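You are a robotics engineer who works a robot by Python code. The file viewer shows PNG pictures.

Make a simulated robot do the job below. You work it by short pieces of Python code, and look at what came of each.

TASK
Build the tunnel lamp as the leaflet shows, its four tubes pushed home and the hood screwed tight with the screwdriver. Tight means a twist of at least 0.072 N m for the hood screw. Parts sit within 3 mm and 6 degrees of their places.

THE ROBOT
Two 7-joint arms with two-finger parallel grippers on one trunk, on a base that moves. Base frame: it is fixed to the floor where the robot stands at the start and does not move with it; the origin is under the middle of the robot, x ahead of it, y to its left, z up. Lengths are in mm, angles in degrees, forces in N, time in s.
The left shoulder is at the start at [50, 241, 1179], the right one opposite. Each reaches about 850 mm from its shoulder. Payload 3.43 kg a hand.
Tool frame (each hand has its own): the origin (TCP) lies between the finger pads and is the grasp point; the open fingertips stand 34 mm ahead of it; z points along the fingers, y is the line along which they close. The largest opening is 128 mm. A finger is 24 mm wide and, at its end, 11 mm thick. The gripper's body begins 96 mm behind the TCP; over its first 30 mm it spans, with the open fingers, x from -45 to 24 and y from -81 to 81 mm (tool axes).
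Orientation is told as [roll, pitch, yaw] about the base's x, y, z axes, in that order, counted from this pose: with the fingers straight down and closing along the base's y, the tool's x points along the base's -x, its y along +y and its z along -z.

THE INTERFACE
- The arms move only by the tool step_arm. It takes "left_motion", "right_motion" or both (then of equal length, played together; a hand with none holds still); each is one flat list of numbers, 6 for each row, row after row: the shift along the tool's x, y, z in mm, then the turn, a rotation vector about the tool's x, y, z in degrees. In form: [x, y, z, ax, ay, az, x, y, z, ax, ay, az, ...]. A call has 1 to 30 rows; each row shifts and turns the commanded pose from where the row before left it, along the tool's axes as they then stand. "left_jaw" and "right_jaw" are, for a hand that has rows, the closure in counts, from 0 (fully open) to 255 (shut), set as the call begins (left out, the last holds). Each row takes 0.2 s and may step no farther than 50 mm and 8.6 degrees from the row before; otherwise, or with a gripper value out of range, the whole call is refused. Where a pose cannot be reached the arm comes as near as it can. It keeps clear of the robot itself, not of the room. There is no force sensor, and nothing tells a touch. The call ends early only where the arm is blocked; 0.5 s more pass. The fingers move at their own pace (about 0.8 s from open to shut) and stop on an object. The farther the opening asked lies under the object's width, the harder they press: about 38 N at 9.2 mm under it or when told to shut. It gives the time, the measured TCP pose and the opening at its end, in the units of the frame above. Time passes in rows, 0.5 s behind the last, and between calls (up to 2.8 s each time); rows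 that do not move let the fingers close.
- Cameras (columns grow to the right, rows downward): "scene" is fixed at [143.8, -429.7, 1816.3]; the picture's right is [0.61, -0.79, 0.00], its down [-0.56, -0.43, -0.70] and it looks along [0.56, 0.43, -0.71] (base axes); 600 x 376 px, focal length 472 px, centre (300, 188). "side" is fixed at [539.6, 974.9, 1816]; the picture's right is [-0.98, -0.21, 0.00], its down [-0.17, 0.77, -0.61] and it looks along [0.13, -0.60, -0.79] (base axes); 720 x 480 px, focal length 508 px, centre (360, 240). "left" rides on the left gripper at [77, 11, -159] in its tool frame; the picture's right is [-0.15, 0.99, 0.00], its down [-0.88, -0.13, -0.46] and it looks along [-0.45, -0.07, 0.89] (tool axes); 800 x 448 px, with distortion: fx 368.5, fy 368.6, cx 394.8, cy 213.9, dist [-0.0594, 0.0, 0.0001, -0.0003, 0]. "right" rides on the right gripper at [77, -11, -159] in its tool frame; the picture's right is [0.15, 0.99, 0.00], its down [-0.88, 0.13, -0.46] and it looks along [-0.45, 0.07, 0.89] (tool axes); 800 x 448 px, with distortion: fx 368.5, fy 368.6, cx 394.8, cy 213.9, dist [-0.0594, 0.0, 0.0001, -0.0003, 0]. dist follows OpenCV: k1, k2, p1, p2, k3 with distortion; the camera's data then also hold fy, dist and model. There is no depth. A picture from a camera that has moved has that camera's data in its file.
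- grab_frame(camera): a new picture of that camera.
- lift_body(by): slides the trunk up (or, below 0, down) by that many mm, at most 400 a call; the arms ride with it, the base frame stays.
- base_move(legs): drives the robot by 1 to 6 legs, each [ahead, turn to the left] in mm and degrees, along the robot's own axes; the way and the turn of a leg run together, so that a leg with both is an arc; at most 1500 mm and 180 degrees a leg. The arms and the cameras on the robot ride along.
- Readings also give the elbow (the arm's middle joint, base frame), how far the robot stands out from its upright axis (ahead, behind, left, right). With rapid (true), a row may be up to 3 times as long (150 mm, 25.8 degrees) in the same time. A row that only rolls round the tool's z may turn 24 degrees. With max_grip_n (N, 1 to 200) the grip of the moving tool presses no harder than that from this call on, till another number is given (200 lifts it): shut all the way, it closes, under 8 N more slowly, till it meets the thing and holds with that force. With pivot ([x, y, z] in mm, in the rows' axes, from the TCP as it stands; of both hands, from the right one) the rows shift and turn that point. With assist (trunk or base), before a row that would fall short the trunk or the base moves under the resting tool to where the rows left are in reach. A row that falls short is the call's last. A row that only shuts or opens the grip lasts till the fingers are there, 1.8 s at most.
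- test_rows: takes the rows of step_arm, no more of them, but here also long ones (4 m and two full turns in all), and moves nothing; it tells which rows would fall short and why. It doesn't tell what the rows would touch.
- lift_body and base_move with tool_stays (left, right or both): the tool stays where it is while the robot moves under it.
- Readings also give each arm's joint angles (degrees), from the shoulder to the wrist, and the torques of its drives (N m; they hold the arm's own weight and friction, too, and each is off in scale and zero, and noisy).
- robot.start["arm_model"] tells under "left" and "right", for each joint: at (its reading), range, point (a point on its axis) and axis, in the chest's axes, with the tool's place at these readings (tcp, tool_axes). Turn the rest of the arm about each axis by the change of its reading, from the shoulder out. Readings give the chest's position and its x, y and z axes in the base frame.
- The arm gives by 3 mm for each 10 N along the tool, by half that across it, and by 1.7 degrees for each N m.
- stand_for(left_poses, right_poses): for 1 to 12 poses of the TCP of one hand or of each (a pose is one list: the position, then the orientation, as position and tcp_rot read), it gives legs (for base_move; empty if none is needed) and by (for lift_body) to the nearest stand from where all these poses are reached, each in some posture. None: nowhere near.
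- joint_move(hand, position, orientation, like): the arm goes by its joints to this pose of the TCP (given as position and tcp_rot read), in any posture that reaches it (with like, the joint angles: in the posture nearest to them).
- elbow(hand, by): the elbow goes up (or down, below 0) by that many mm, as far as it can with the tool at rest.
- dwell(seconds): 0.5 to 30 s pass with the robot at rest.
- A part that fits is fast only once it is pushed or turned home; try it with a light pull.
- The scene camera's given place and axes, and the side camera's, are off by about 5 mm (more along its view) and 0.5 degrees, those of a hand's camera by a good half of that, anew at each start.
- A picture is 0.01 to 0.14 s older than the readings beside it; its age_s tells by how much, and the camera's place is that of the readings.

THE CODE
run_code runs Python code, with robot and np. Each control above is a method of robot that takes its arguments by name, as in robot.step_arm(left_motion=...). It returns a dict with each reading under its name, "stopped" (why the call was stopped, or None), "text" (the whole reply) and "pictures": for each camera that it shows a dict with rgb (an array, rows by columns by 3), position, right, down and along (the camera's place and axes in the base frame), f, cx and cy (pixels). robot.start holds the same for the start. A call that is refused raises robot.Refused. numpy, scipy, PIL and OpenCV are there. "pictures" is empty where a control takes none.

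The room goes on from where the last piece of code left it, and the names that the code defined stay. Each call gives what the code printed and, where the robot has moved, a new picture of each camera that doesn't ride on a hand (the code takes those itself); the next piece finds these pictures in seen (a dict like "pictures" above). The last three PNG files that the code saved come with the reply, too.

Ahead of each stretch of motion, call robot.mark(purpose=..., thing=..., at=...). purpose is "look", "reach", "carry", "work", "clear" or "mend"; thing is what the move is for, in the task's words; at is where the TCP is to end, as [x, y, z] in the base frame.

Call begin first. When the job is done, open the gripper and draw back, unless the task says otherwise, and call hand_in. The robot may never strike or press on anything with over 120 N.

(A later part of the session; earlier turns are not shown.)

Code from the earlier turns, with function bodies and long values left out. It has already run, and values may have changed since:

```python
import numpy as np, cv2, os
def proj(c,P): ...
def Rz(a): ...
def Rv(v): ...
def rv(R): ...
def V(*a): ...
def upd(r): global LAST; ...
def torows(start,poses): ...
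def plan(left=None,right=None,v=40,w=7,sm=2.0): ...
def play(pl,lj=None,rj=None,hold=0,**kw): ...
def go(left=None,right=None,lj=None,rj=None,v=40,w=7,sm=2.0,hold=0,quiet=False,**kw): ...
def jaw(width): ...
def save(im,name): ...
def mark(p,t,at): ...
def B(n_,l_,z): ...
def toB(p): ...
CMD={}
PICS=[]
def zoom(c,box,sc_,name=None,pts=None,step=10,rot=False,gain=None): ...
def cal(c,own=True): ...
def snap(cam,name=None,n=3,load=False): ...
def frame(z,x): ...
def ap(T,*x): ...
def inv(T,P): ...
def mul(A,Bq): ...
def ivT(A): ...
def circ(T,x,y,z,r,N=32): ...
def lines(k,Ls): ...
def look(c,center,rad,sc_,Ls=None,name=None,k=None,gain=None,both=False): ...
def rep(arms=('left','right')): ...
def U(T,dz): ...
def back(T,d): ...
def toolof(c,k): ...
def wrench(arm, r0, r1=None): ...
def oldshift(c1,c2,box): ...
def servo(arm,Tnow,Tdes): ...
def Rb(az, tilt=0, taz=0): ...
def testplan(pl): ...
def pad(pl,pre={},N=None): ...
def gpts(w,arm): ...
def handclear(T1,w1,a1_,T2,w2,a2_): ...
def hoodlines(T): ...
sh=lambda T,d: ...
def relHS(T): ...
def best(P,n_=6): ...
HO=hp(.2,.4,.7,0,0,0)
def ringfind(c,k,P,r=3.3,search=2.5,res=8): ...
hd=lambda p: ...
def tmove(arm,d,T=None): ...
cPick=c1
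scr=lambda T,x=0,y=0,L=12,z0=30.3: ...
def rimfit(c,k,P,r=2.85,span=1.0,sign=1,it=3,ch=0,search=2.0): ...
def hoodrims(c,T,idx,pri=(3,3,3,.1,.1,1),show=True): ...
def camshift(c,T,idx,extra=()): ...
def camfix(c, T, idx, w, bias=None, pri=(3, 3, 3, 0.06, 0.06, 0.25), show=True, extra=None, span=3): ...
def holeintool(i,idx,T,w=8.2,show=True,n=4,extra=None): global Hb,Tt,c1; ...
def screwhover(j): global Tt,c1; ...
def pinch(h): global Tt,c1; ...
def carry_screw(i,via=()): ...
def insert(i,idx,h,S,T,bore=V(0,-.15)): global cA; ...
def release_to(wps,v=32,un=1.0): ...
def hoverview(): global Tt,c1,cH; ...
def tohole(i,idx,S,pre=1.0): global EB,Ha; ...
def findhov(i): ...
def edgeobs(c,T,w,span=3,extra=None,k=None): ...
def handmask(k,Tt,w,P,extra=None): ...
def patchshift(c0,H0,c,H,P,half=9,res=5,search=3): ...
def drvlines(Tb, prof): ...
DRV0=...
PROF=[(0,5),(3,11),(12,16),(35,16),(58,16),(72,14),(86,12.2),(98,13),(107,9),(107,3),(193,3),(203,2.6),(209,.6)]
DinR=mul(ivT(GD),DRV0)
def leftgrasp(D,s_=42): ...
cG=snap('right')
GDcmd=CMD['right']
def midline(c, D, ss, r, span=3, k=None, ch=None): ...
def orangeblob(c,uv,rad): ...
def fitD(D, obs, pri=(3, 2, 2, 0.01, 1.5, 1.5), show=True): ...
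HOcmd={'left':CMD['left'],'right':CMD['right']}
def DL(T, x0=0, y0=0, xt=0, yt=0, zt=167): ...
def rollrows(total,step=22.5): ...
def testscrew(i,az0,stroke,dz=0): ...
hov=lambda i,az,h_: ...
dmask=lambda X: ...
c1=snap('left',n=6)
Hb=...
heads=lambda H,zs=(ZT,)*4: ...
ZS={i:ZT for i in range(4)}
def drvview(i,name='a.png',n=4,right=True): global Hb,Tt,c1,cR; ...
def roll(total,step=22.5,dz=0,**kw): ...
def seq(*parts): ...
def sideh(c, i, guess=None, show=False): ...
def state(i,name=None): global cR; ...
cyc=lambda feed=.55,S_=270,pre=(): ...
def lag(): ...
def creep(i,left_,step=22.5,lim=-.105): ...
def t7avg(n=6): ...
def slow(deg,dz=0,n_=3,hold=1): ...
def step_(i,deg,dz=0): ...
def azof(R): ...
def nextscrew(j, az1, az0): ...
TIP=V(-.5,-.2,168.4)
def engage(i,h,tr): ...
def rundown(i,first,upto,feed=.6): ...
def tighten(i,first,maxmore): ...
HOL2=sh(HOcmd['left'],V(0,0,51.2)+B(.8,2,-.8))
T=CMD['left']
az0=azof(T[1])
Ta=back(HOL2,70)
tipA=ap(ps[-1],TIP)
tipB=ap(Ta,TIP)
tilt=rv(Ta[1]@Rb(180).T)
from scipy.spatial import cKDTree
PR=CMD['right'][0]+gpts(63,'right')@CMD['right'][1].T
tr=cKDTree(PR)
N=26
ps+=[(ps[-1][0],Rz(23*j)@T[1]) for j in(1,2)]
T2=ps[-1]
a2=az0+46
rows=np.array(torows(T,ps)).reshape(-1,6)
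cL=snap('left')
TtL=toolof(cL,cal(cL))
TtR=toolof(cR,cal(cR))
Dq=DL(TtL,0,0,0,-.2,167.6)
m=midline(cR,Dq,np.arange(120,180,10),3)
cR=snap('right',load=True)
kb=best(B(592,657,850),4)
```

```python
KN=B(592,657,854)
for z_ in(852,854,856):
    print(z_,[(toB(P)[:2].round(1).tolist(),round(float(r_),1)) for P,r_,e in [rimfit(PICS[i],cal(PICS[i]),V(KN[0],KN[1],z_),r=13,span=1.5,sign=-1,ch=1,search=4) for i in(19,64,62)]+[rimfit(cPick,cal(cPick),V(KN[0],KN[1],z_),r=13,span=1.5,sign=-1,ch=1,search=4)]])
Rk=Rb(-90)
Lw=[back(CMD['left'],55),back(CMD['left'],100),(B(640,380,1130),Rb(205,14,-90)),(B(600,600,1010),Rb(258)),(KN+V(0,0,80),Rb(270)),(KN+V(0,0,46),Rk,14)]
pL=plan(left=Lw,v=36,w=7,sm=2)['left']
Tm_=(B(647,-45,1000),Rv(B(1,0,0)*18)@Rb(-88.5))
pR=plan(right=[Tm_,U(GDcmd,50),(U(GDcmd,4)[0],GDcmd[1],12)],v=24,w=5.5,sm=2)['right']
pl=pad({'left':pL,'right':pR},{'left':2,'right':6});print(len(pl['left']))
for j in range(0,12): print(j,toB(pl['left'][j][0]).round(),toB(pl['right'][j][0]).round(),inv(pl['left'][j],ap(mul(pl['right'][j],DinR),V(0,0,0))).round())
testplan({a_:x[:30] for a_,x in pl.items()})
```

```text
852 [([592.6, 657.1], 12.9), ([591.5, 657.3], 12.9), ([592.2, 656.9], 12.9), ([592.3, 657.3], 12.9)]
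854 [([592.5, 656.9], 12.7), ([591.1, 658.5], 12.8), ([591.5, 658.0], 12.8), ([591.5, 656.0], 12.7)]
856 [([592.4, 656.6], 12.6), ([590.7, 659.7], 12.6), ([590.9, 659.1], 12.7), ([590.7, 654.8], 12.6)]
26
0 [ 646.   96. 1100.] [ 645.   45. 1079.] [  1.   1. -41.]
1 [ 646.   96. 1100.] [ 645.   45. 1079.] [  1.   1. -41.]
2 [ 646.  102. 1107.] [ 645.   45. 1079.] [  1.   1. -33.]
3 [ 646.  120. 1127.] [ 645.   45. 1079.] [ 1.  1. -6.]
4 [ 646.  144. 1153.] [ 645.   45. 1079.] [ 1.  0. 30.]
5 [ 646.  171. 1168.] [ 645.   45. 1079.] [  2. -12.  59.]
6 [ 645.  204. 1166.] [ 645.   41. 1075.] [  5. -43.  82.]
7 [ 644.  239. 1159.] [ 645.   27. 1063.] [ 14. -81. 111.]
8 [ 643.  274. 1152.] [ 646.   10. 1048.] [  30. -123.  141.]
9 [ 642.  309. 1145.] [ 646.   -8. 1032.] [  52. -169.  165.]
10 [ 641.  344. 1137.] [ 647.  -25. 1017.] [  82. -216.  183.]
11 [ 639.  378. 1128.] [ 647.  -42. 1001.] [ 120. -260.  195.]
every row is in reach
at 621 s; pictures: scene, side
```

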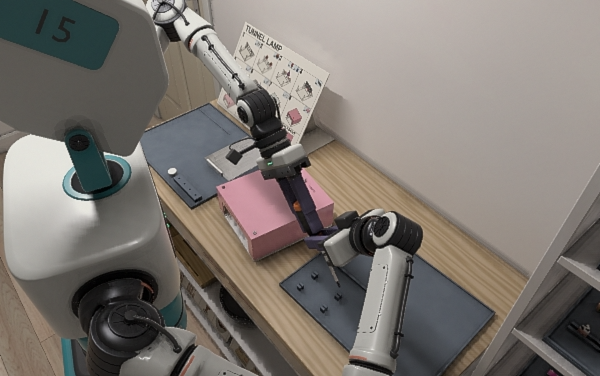

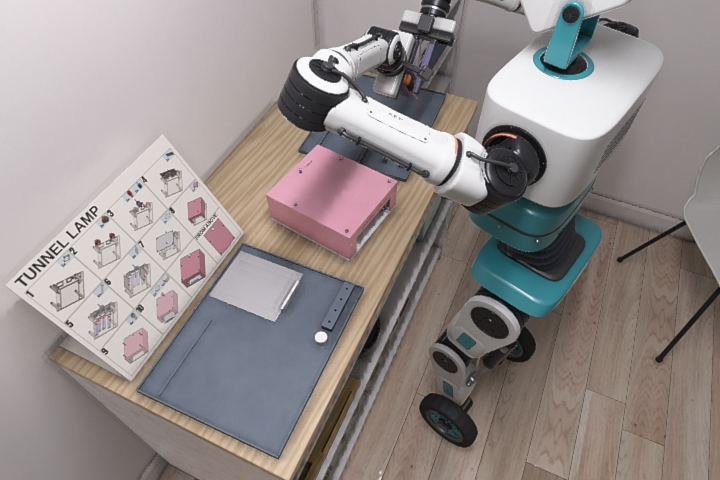

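```python
KN=B(592.1,657.1,852)
Lw[-2:]=[(KN+V(0,0,80),Rb(270)),(KN+V(0,0,44),Rk,14)]
pL=plan(left=Lw,v=36,w=7,sm=2)['left']
pl=pad({'left':pL,'right':pR},{'left':3,'right':7})
mark('carry','screwdriver',GDcmd[0])
play(pl,lj=jaw(42));rep();rU=LAST
cR=snap('right');cL=snap('left');k=cal(cL);Tt=toolof(cL,k)
print('right vs pick',inv(toolof(cG,cal(cG)),toolof(cR,cal(cR))[0]).round(1))
P,r_,e=rimfit(cL,k,KN,r=12.8,span=1.5,sign=-1,ch=1,search=4);print('knob in tool',inv(Tt,P).round(2),r_,e)
save(np.hstack([zoom(cR,(250,0,550,330),2),zoom(cL,(250,0,550,330),2,pts=lines(k,[circ((P,np.eye(3)),0,0,0,r_)]))]),'a.png')
```

```text
L [590.2 654.8 896. ] w 42.2 err [-1.9 -2.3  0. ] [ 0.1 -0.1  0.1] q [ 109  121 -122  126   73  -84  114] elb [ 312  757 1172] t 627.6
R [ 650.5 -102.6  879.6] w 25.4 err [ 0.9 -2.6 -0.1] [-0.2  0.2 -0.2] q [ 68  45 -81  97  74 -86 -56] elb [ 398 -262 1143] t 627.6
right vs pick [ 1.7 -0.9 -4.1]
knob in tool [-1.95 -0.81 43.61] 12.893864173317937 0.0860559386823649
at 628 s; pictures: scene, side, a.png
```

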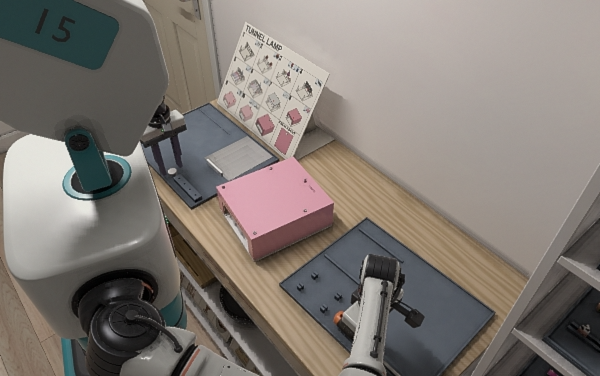

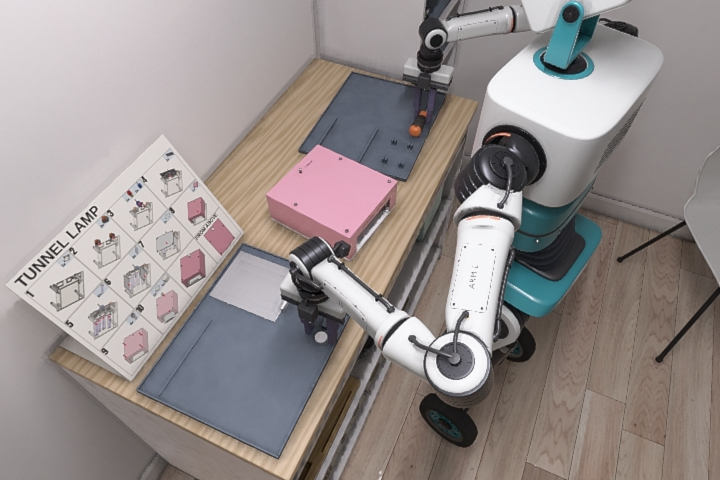

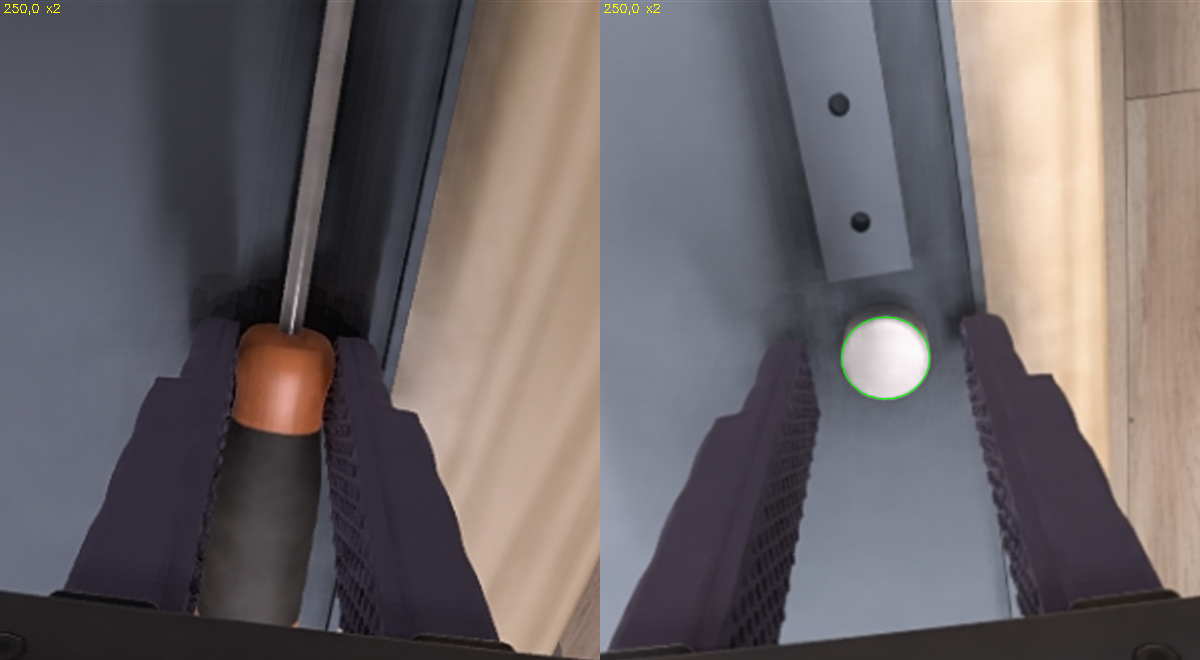

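```python
mark('reach','knob',KN+V(0,0,26))
go(left=[tmove('left',(-1.9,-.8,9)),tmove('left',(-1.9,-.8,17.6))],right=[tmove('right',(-1.7,.9,4.4))],v=7,sm=2)
print(wrench('left',rU)[:3],wrench('right',rU)[:3])
play({'left':[CMD['left']]*4,'right':[CMD['right']]*4},lj=255,rj=jaw(50),max_grip_n=30);rep()
cR=snap('right');cK=snap('left');k=cal(cK);Tt=toolof(cK,k)
P,r_,e=rimfit(cK,k,ap(Tt,V(0,0,26)),r=12.8,span=1.2,sign=-1,ch=1,search=3);print('knob in tool',inv(Tt,P).round(2),r_,e,'top z',toB(P))
save(np.hstack([zoom(cR,(250,0,550,330),2,pts=lines(cal(cR),drvlines(DRV0,PROF))),zoom(cK,(320,110,470,275),4,pts=lines(k,[circ((P,np.eye(3)),0,0,0,r_),circ((P,np.eye(3)),0,0,-14,r_)]))]),'a.png')
```

```text
L [591.2 656.7 877.8] w 42.2 err [-1.7 -2.3 -0.6] [ 0.1 -0.1 -0. ] q [ 109  120 -125  124   72  -80  114] elb [ 315  760 1175] t 628.9
R [ 649.  -100.1  876.8] w 25.4 err [ 0.4 -1.8  1.5] [-0.2  0.2 -0.2] q [ 68  45 -81  97  74 -86 -56] elb [ 399 -264 1141] t 628.9
[-0.6  0.   0.7] [ 1.  -0.3  0.1]
L [591.3 657.  877.7] w 25.1 err [-1.6 -2.  -0.7] [ 0.1 -0.1 -0. ] q [ 109  120 -125  124   72  -80  114] elb [ 315  760 1175] t 630.5
R [ 648.9 -100.2  876.9] w 50.2 err [ 0.3 -1.8  1.6] [-0.1  0.2 -0.2] q [ 68  45 -81  97  74 -86 -56] elb [ 399 -264 1141] t 630.5
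knob in tool [-1.16  0.12 26.  ] 12.980208228802022 0.11651536249482915 top z [591.62 658.46 851.66]
at 631 s; pictures: scene, side, a.png
```

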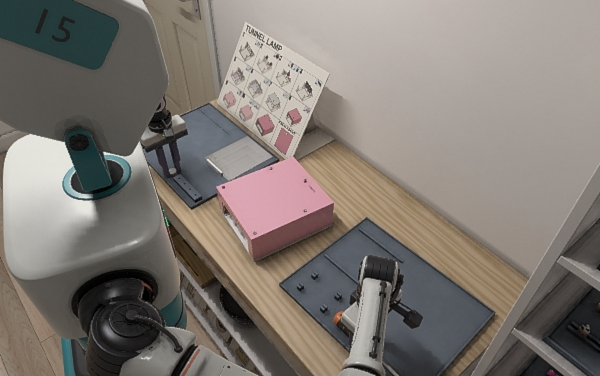

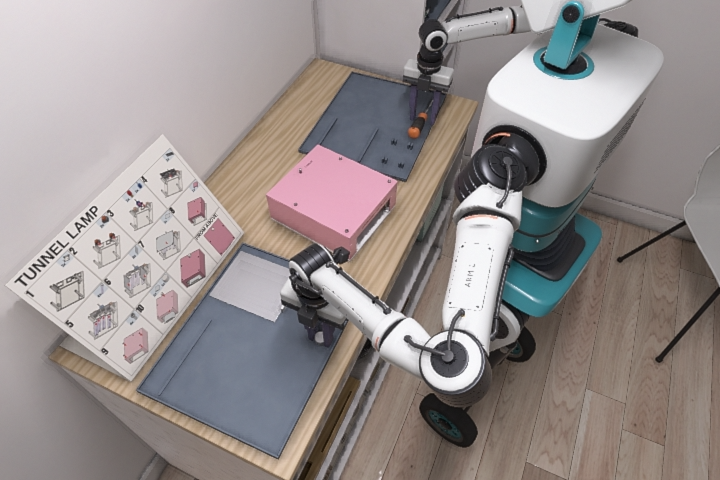

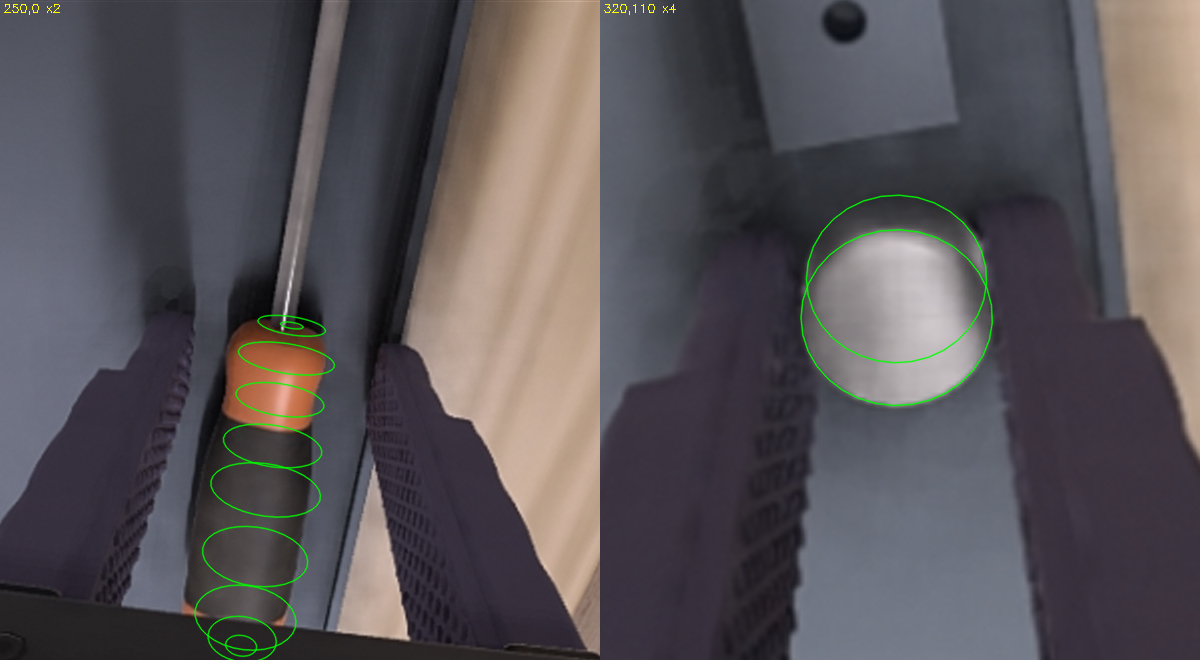

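```python
KIN=V(-1.16,.12,40)
SH=ap(HO,V(128.3,0,10.5))
Rp=Rb(225)
hk=lambda h_,R=Rp:(SH+V(0,0,h_)-R@KIN,R)
T=CMD['left']
Lw=[(U(T,10)[0],T[1],8),(U(T,60)[0]+B(5,-5,0),T[1]),(B(670,530,1030),Rb(256)),(hk(62)[0]+B(-15,25,0),Rb(228)),(hk(46)[0],Rp,14)]
pL=plan(left=Lw,v=34,w=7,sm=2)['left']
pR=plan(right=[U(CMD['right'],50),(B(640,-60,1010),Rb(-95))],v=20,sm=2)['right']
pl=pad({'left':pL,'right':pR});testplan(pl)
mark('carry','knob',hk(-9)[0])
play(pl);rep();rU=LAST
kmask=lambda X:(np.hypot(X[:,0]+1,X[:,1])<14.5)&(X[:,2]>24)&(X[:,2]<41.5)
def knobview(name='a.png'):
    global c1,Tt,Hb
    c1=snap('left',n=4);k=cal(c1);Tt=toolof(c1,k)
    for _ in range(3): Hb,eb=camfix(c1,HO if _==0 else Hb,(),25.1,show=_==2,extra=kmask,span=4 if _==0 else 2)
    P,r_,e=rimfit(c1,k,ap(Tt,V(KIN[0],KIN[1],26)),r=12.9,span=1,sign=-1,ch=1,search=1.5)
    h=inv(Tt,ap(Hb,SHH));print('shaft top in tool',h.round(2),'knob',inv(Tt,P).round(2),round(r_,2),'tilt',rv(Tt[1].T@frame(V(0,0,-1),Tt[1][:,0])).round(2)[:2])
    Ls=[circ(Hb,SHH[0],SHH[1],z_,3) for z_ in(0,SHH[2]-1)]+[circ(Hb,SHH[0],SHH[1],0,4.7)]
    if name: save(np.hstack([look(c1,ap(Tt,V(0,0,55)),36,10,[]),look(c1,ap(Tt,V(0,0,55)),36,10,Ls)]),name)
    return h
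SHH=V(128.3,0,10.5)
h=knobview();zoom(c1,(0,0,800,448),1.3,'h.png',pts=lines(cal(c1),hoodlines(Hb)[:-5]))
```

```text
every row is in reach
L [ 821.8  311.5 1023.4] w 25.1 err [-1.9 -0.5  0.6] [-0.3 -0.3  0.1] q [ 106   37 -108   84  103  -82  104] elb [ 652  560 1293] t 635.0
R [ 641.   -59.8 1011. ] w 50.2 err [1.  0.2 1. ] [-0.2  0.  -0.3] q [  80   42  -74  105   85 -101  -38] elb [ 424 -262 1194] t 635.0
dx [ 0.01 -0.01  0.01 -0.    0.02  0.  ] [] {'L': (14, -0.01, 0.09), 'R': (10, 0.0, 0.03), 'B': (14, -0.01, 0.06), 'F': (7, 0.01, 0.04)}
shaft top in tool [-2.79  0.15 86.95] knob [-2.25  0.24 26.  ] 12.88 tilt [-0.36 -0.03]
at 635 s; pictures: scene, side, a.png, h.png
```

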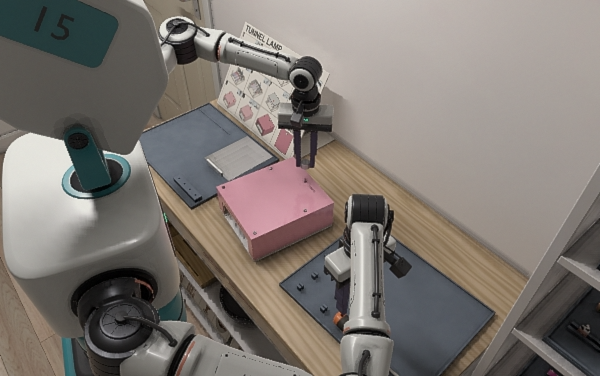

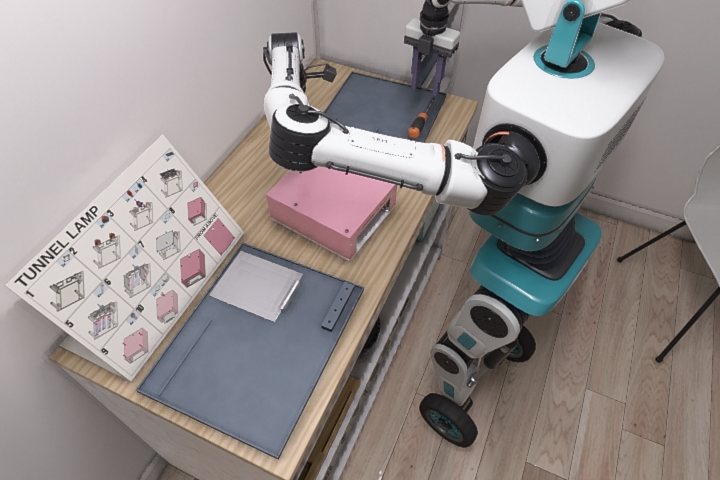

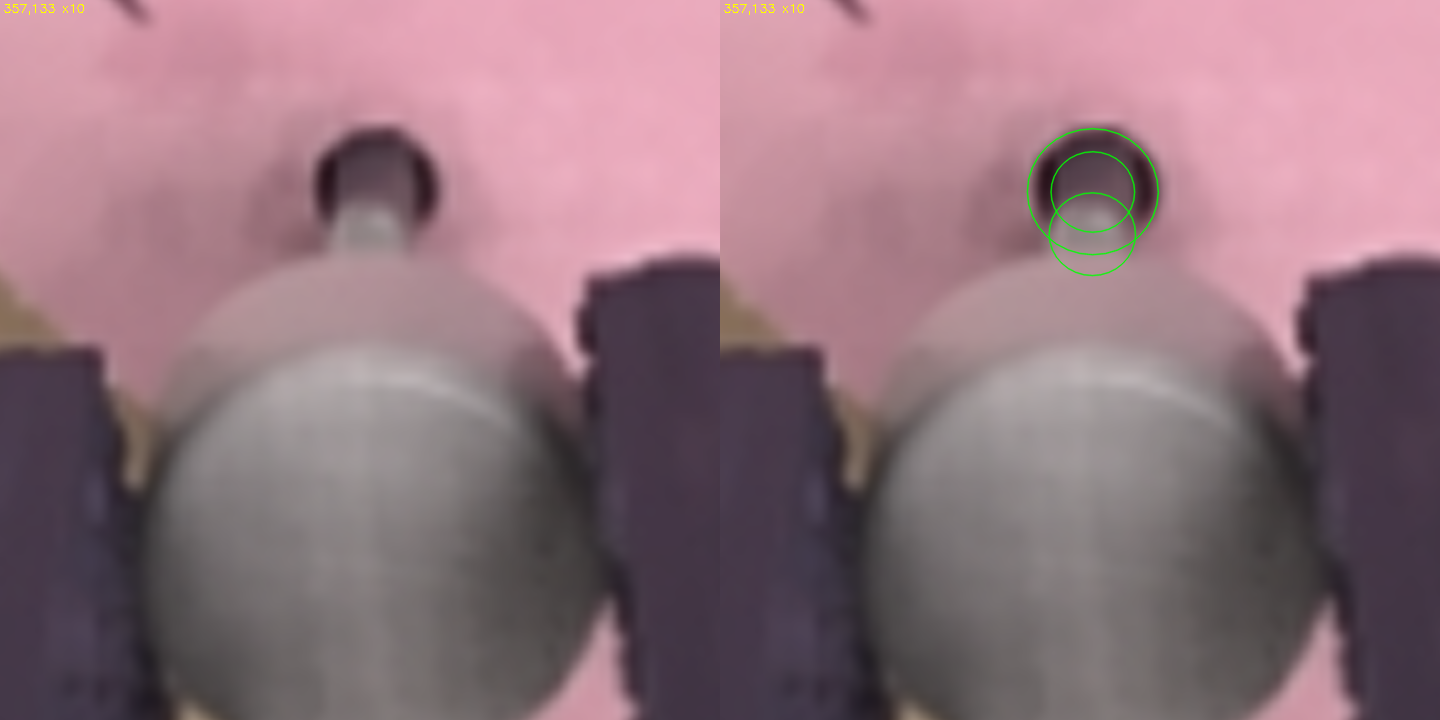

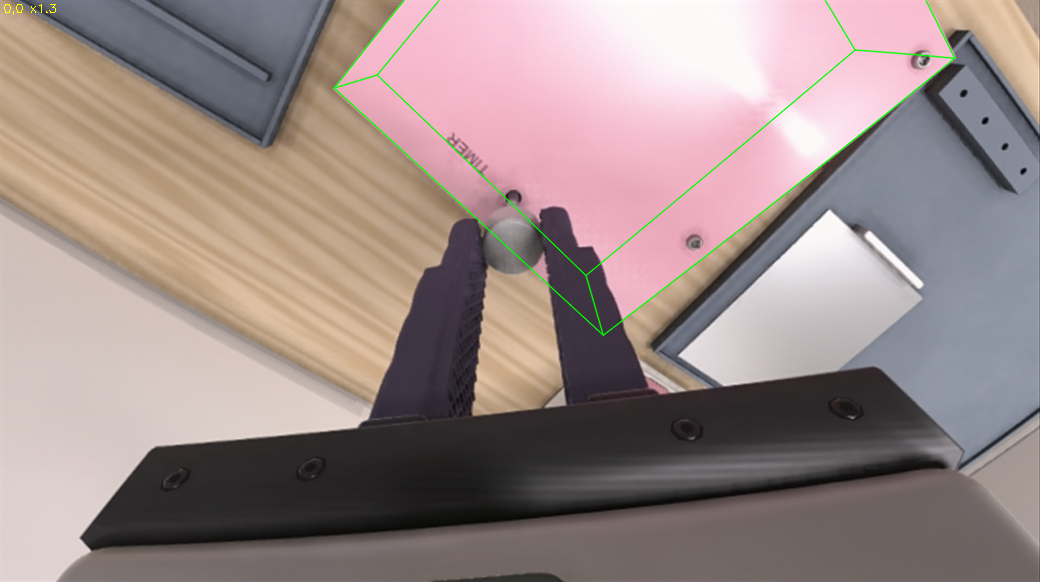

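```python
TtK=toolof(cK,cal(cK))
kl=lambda T,x,y:[circ(T,x,y,26,12.9),circ(T,x,y,40,12.9)]
box=(360,150,430,220)
save(np.vstack([np.hstack([zoom(cK,box,9),zoom(c1,box,9)]),np.hstack([zoom(cK,box,9,pts=lines(cal(cK),kl(TtK,-1.16,.12))),zoom(c1,box,9,pts=lines(cal(c1),kl(Tt,-1.16,.12)))])]),'a.png')
```

```text
at 635 s; pictures: a.png
```

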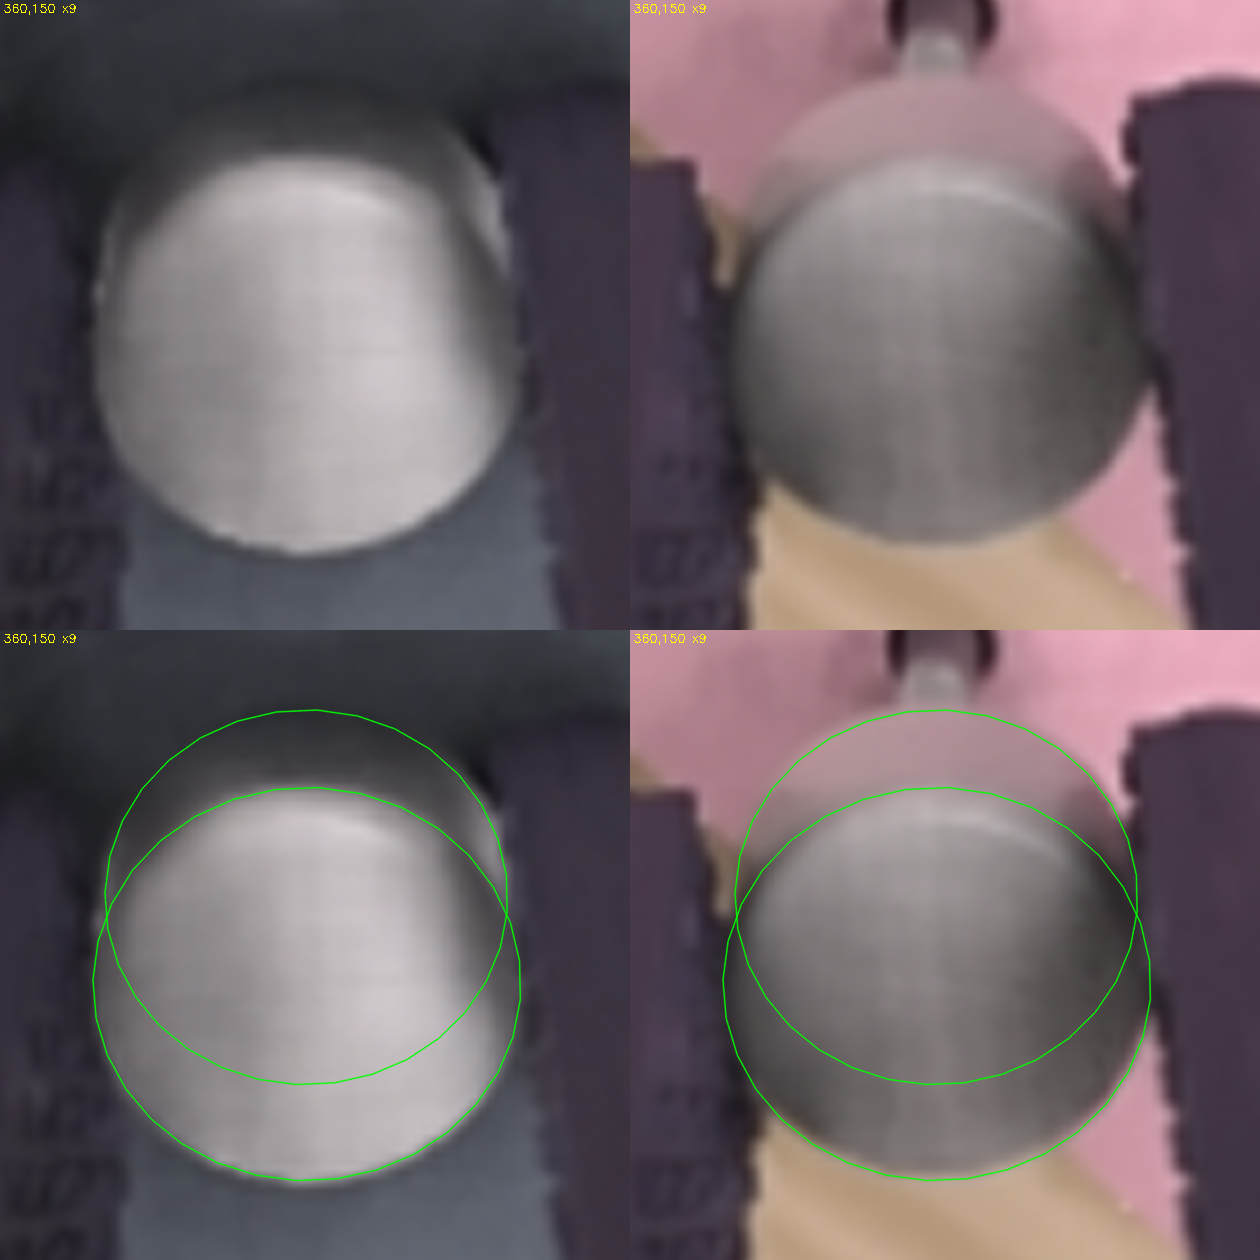

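```python
KIN=V(-1.05,.12,40);SHH=V(127.85,0,10.2)
def kdes(h_):
    R=frame(V(0,0,-1),Tt[1][:,0]);return servo('left',Tt,(ap(Hb,SHH)+V(0,0,h_)-R@KIN,R))
T1=kdes(3.5);go(left=[U(T1,14),(T1[0],T1[1],6)],v=14,sm=2)
h=knobview();print('off',(h-KIN).round(2))
```

```text
L [824.1 311.7 979.1] w 25.1 err [-0.8 -1.2  0.1] [ 0.  -0.1  0.3] q [ 101   37 -109   84  100  -78  104] elb [ 657  553 1272] t 636.8
dx [ 0.    0.    0.01 -0.01  0.01 -0.  ] [] {'L': (14, 0.02, 0.08), 'R': (10, 0.0, 0.02), 'B': (14, 0.05, 0.35), 'F': (7, 0.02, 0.04)}
shaft top in tool [-1.63  1.   42.2 ] knob [-1.55  0.58 26.  ] 12.93 tilt [ 0.29 -0.01]
off [-0.58  0.88  2.2 ]
at 637 s; pictures: scene, side, a.png
```

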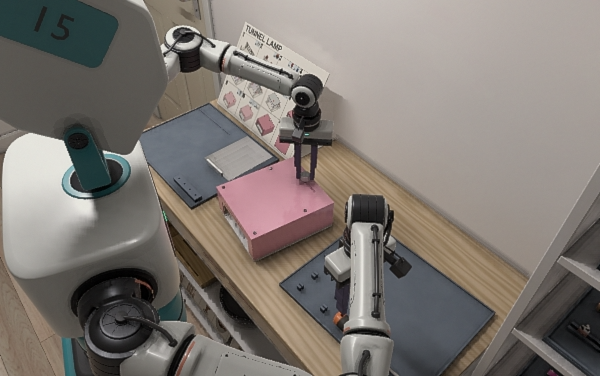

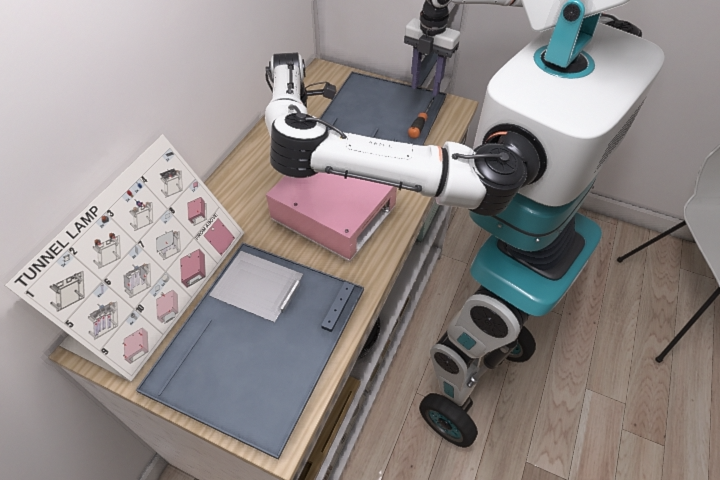

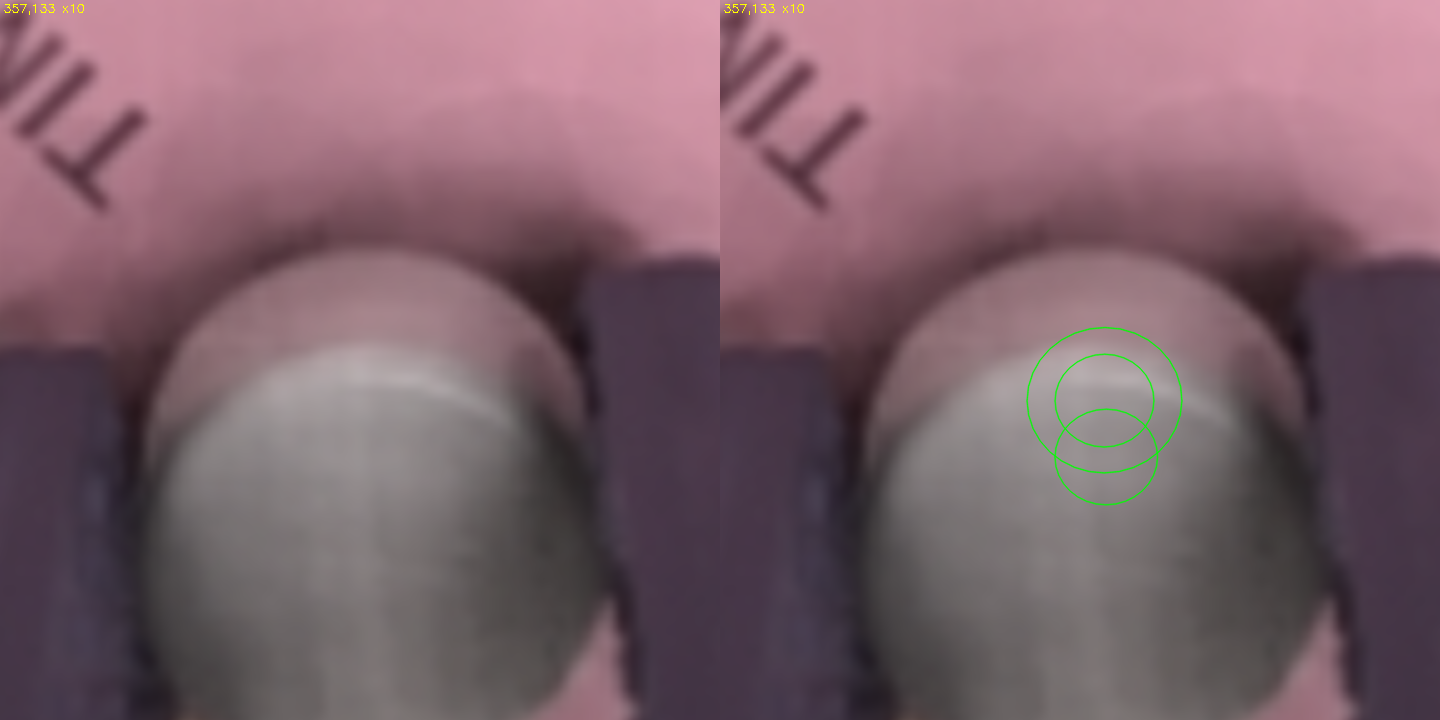

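```python
rU=LAST;mark('work','knob',hk(-9)[0])
play({'left':[tmove('left',(-.55,.8,.5)),tmove('left',(-.55,.85,1.8)),tmove('left',(-.55,.85,4)),tmove('left',(-.55,.85,6))]});print(wrench('left',rU))
h=knobview(None);print('off',(h-KIN).round(2))
```

```text
[ 0.2  -0.5  -0.6   0.16 -0.07  0.03]
dx [-0.   -0.   -0.   -0.01  0.    0.01] [] {'L': (14, 0.02, 0.07), 'R': (9, 0.01, 0.02), 'B': (14, 0.02, 0.39), 'F': (3, -0.03, 0.06)}
shaft top in tool [-1.16  0.47 37.27] knob [-1.58  0.35 26.  ] 12.84 tilt [0.28 0.03]
off [-0.11  0.35 -2.73]
at 638 s; pictures: scene, side
```

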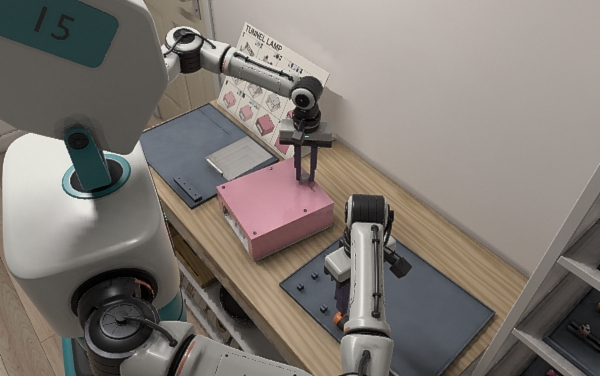

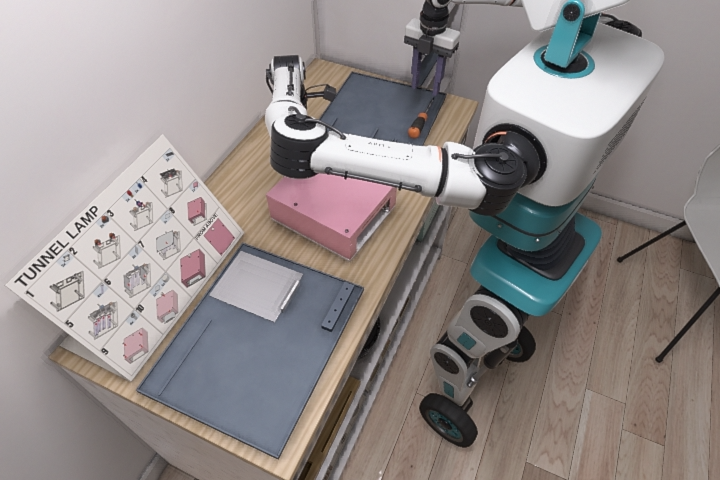

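```python
play({'left':[tmove('left',(-.1,.2,d)) for d in(2,4.5,7,9,10)]});print(wrench('left',rU))
h=knobview(None);print('off',(h-KIN).round(2))
play({'left':[tmove('left',(0,0,d)) for d in(1.8,3.2)]});print(wrench('left',rU))
cA=c1;h=knobview(None);print('off',(h-KIN).round(2))
save(zoom(c1,box,8,pts=lines(cal(c1),kl(Tt,-1.05,.12))),'a.png')
```

```text
[ 1.9  -0.7   6.4   0.23  0.4  -0.06]
dx [-0.01 -0.02  0.02 -0.    0.01  0.01] [] {'L': (14, -0.01, 0.06), 'R': (9, -0.0, 0.0), 'B': (14, 0.04, 0.53)}
shaft top in tool [-0.65  0.85 31.79] knob [-1.43  0.55 26.  ] 12.97 tilt [0.1  0.08]
off [ 0.4   0.73 -8.21]
[-0.1   1.   10.1  -0.02  0.18 -0.05]
dx [ 0.   -0.01  0.02 -0.01  0.01  0.01] [] {'L': (14, -0.01, 0.09), 'R': (9, 0.0, 0.04), 'B': (14, -0.01, 0.36)}
shaft top in tool [-0.76  0.87 30.63] knob [-1.41  0.49 26.  ] 12.96 tilt [-0.02  0.08]
off [ 0.29  0.75 -9.37]
at 640 s; pictures: scene, side, a.png
```

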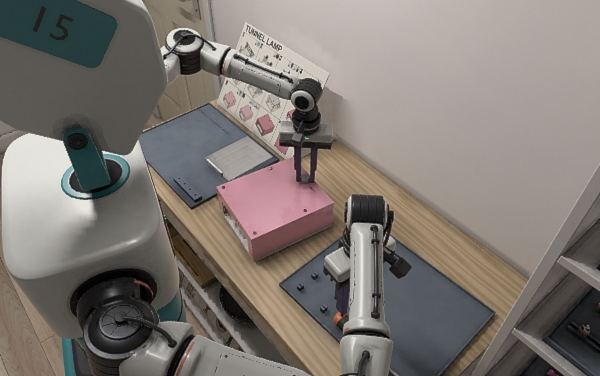

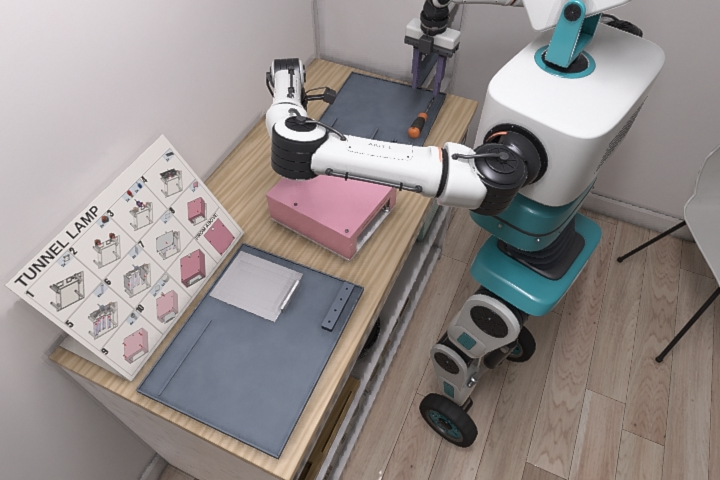

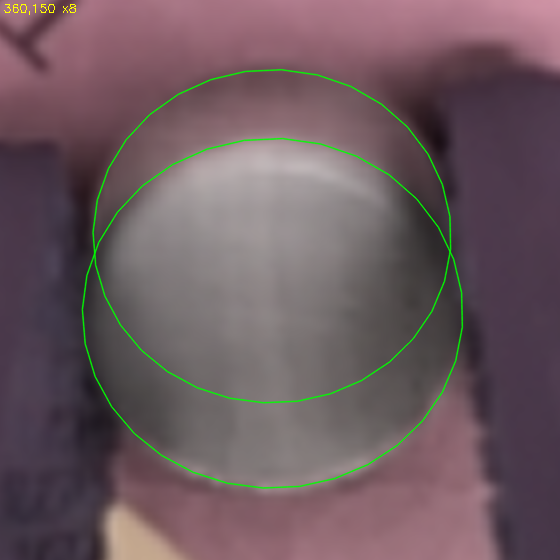

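```python
play({'left':[tmove('left',(0,0,d)) for d in(2.2,4.2)]});fp=wrench('left',rU);print(fp)
h=knobview(None);print('off',(h-KIN).round(2));hP=h
up=fp[2]*.45+2.0
play({'left':[tmove('left',(0,0,-up*d)) for d in(.45,.8,1)]});print(up,wrench('left',rU))
h=knobview(None);print('off',(h-KIN).round(2))
save(zoom(c1,box,8,pts=lines(cal(c1),kl(Tt,-1.05,.12))),'a.png')
```

```text
[-2.2   1.3  19.1   0.    0.08  0.01]
dx [-0.01 -0.02  0.03 -0.01  0.01  0.01] [] {'L': (14, 0.03, 0.09), 'R': (9, 0.01, 0.03), 'B': (14, 0.04, 0.4)}
shaft top in tool [-0.8   0.94 30.63] knob [-1.42  0.47 26.  ] 12.96 tilt [0.03 0.01]
off [ 0.25  0.82 -9.37]
10.595 [ 3.7  -2.5  -1.5   0.19  0.46 -0.05]
dx [-0.02 -0.03  0.04 -0.01  0.02  0.01] [] {'L': (14, 0.02, 0.1), 'R': (9, -0.0, 0.03), 'B': (14, 0.05, 0.41)}
shaft top in tool [-0.76  0.78 30.6 ] knob [-1.39  0.46 26.  ] 12.94 tilt [ 0.07 -0.  ]
off [ 0.29  0.66 -9.4 ]
at 641 s; pictures: scene, side, a.png
```

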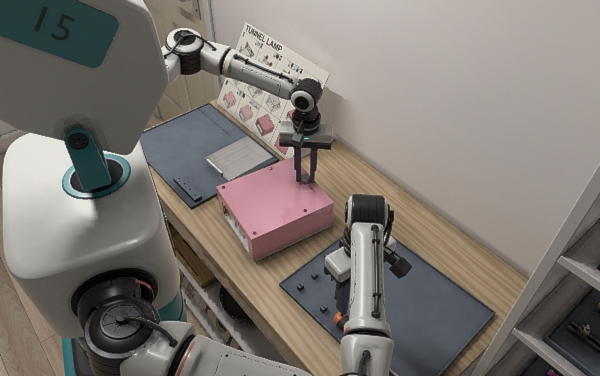

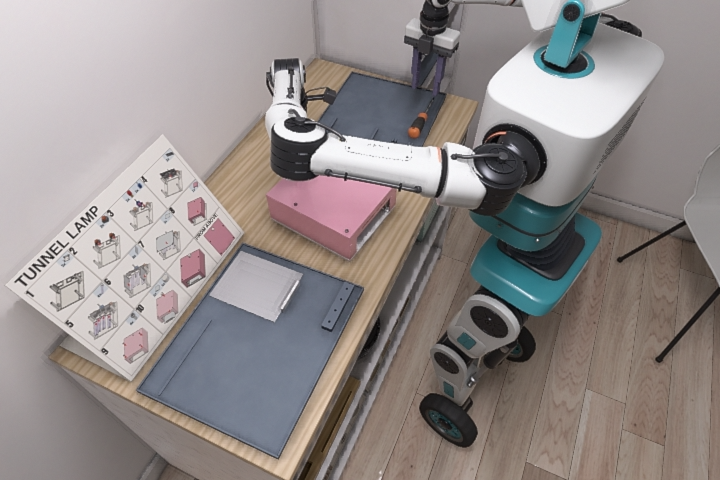

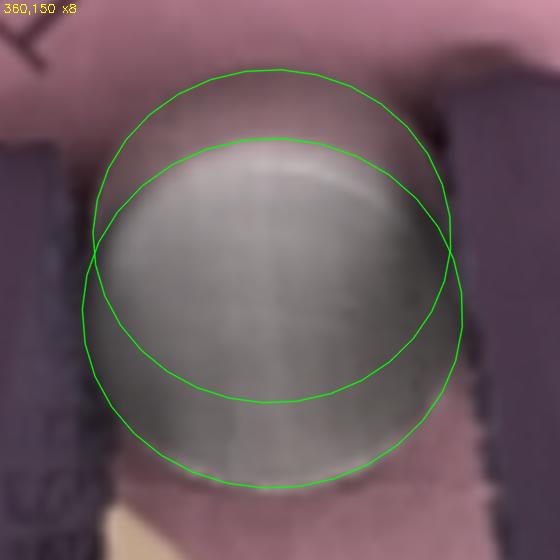

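```python
play({'left':[tmove('left',(0,0,-1.2))]*2});print(wrench('left',rU))
h=knobview(None);print('off',(h-KIN).round(2),relHS(Hb))
# the slide, from the pictures I have
sl=best(B(705,595,845),10);print(sl)
ims=[look(PICS[i],B(706,595,845),100,2.6,[]) for _,i,_,_ in sl[:6]]
save(np.vstack([np.hstack(ims[:3]),np.hstack(ims[3:6])]),'a.png')
```

```text
[ 2.8  -4.1  -3.4   0.27  0.25  0.02]
dx [ 0.28  0.18 -0.21  0.01 -0.01 -0.1 ] [] {'L': (14, -0.0, 0.12), 'R': (9, -0.02, 0.05), 'B': (14, -0.05, 0.28)}
shaft top in tool [-0.97  0.11 30.98] knob [-1.37  0.44 26.  ] 12.94 tilt [ 0.  -0.1]
off [ 0.08 -0.01 -9.02] [ 0.94  0.98  0.52  0.01 -0.01 -0.12]
[(185, 385, [161.0, 102.0], 57), (191, 107, [129.0, 129.0], 52), (193, 97, [54.0, 143.0], 44), (194, 96, [57.0, 142.0], 44), (202, 383, [178.0, 99.0], 59), (206, 144, [689.0, 47.0], 45), (208, 143, [685.0, 45.0], 46), (210, 30, [525.0, 133.0], 66), (216, 106, [157.0, 117.0], 55), (219, 95, [92.0, 130.0], 48)]
at 642 s; pictures: scene, side, a.png
```

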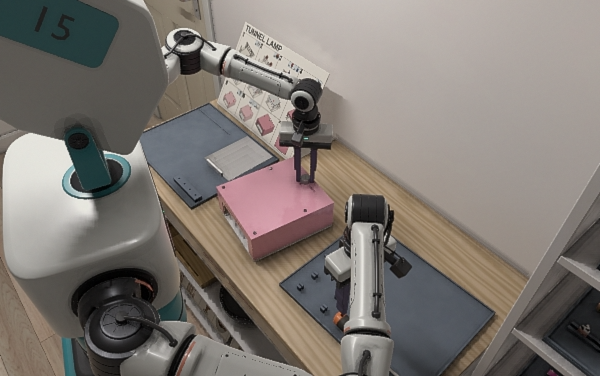

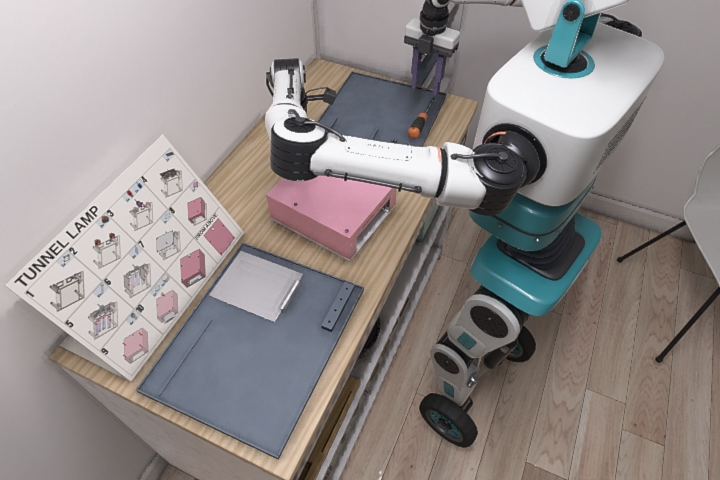

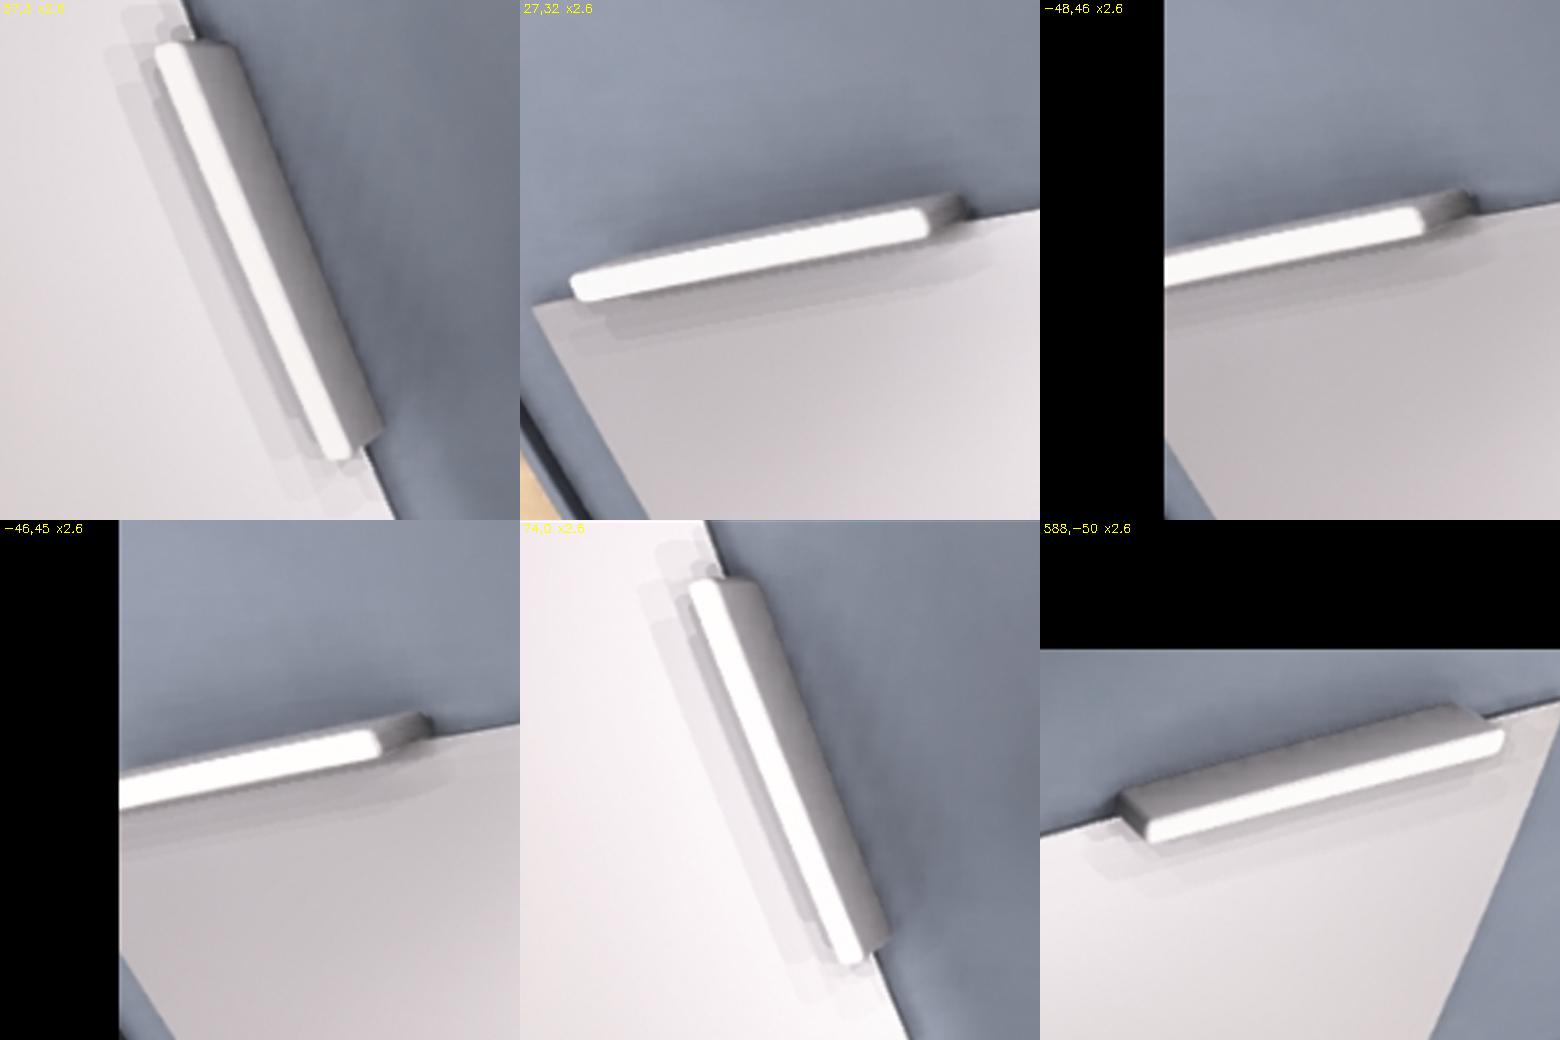

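```python
lp=[c_ for c_ in PICS[-8:] if c_['rgb'].shape[1]==800][-4:]
c0_=lp[1];k0=cal(c0_);H0=HO
for _ in range(4): H0,_e=camfix(c0_,H0,(),25.1,show=False,extra=kmask,span=4 if _==0 else 2)
feat=[V(127.5,-35,0),V(72.25,92.1,3),V(151,-105,0),V(151,105,0),V(-72.25,92.1,3)]
print([proj(k0,ap(H0,P))[0].round() for P in feat])
for c_ in lp:
    out=[]
    for P in feat:
        u,v=proj(k0,ap(H0,P))[0].round().astype(int)
        if 20<u<780 and 20<v<420: out.append(oldshift(c0_,c_,(u-12,v-12,u+12,v+12))[0].round(2).tolist())
    print(np.round(out,2).tolist())
```

```text
[array([351., 136.]), array([566., 221.]), array([220.,  75.]), array([478., 301.]), array([785.,  51.])]
[[-0.2, 0.02], [-0.29, 0.04], [-0.26, -0.18], [-0.02, -0.0]]
[[0.01, -0.0], [0.0, 0.0], [0.01, -0.01], [-0.0, -0.0]]
[[-0.42, -0.01], [-0.4, -0.08], [-0.42, -0.26], [-0.02, 0.0]]
[[-0.7, 0.04], [-0.58, 0.1], [-0.59, 0.27], [-0.01, 0.0]]
at 642 s; pictures: none, as the robot has not moved
```

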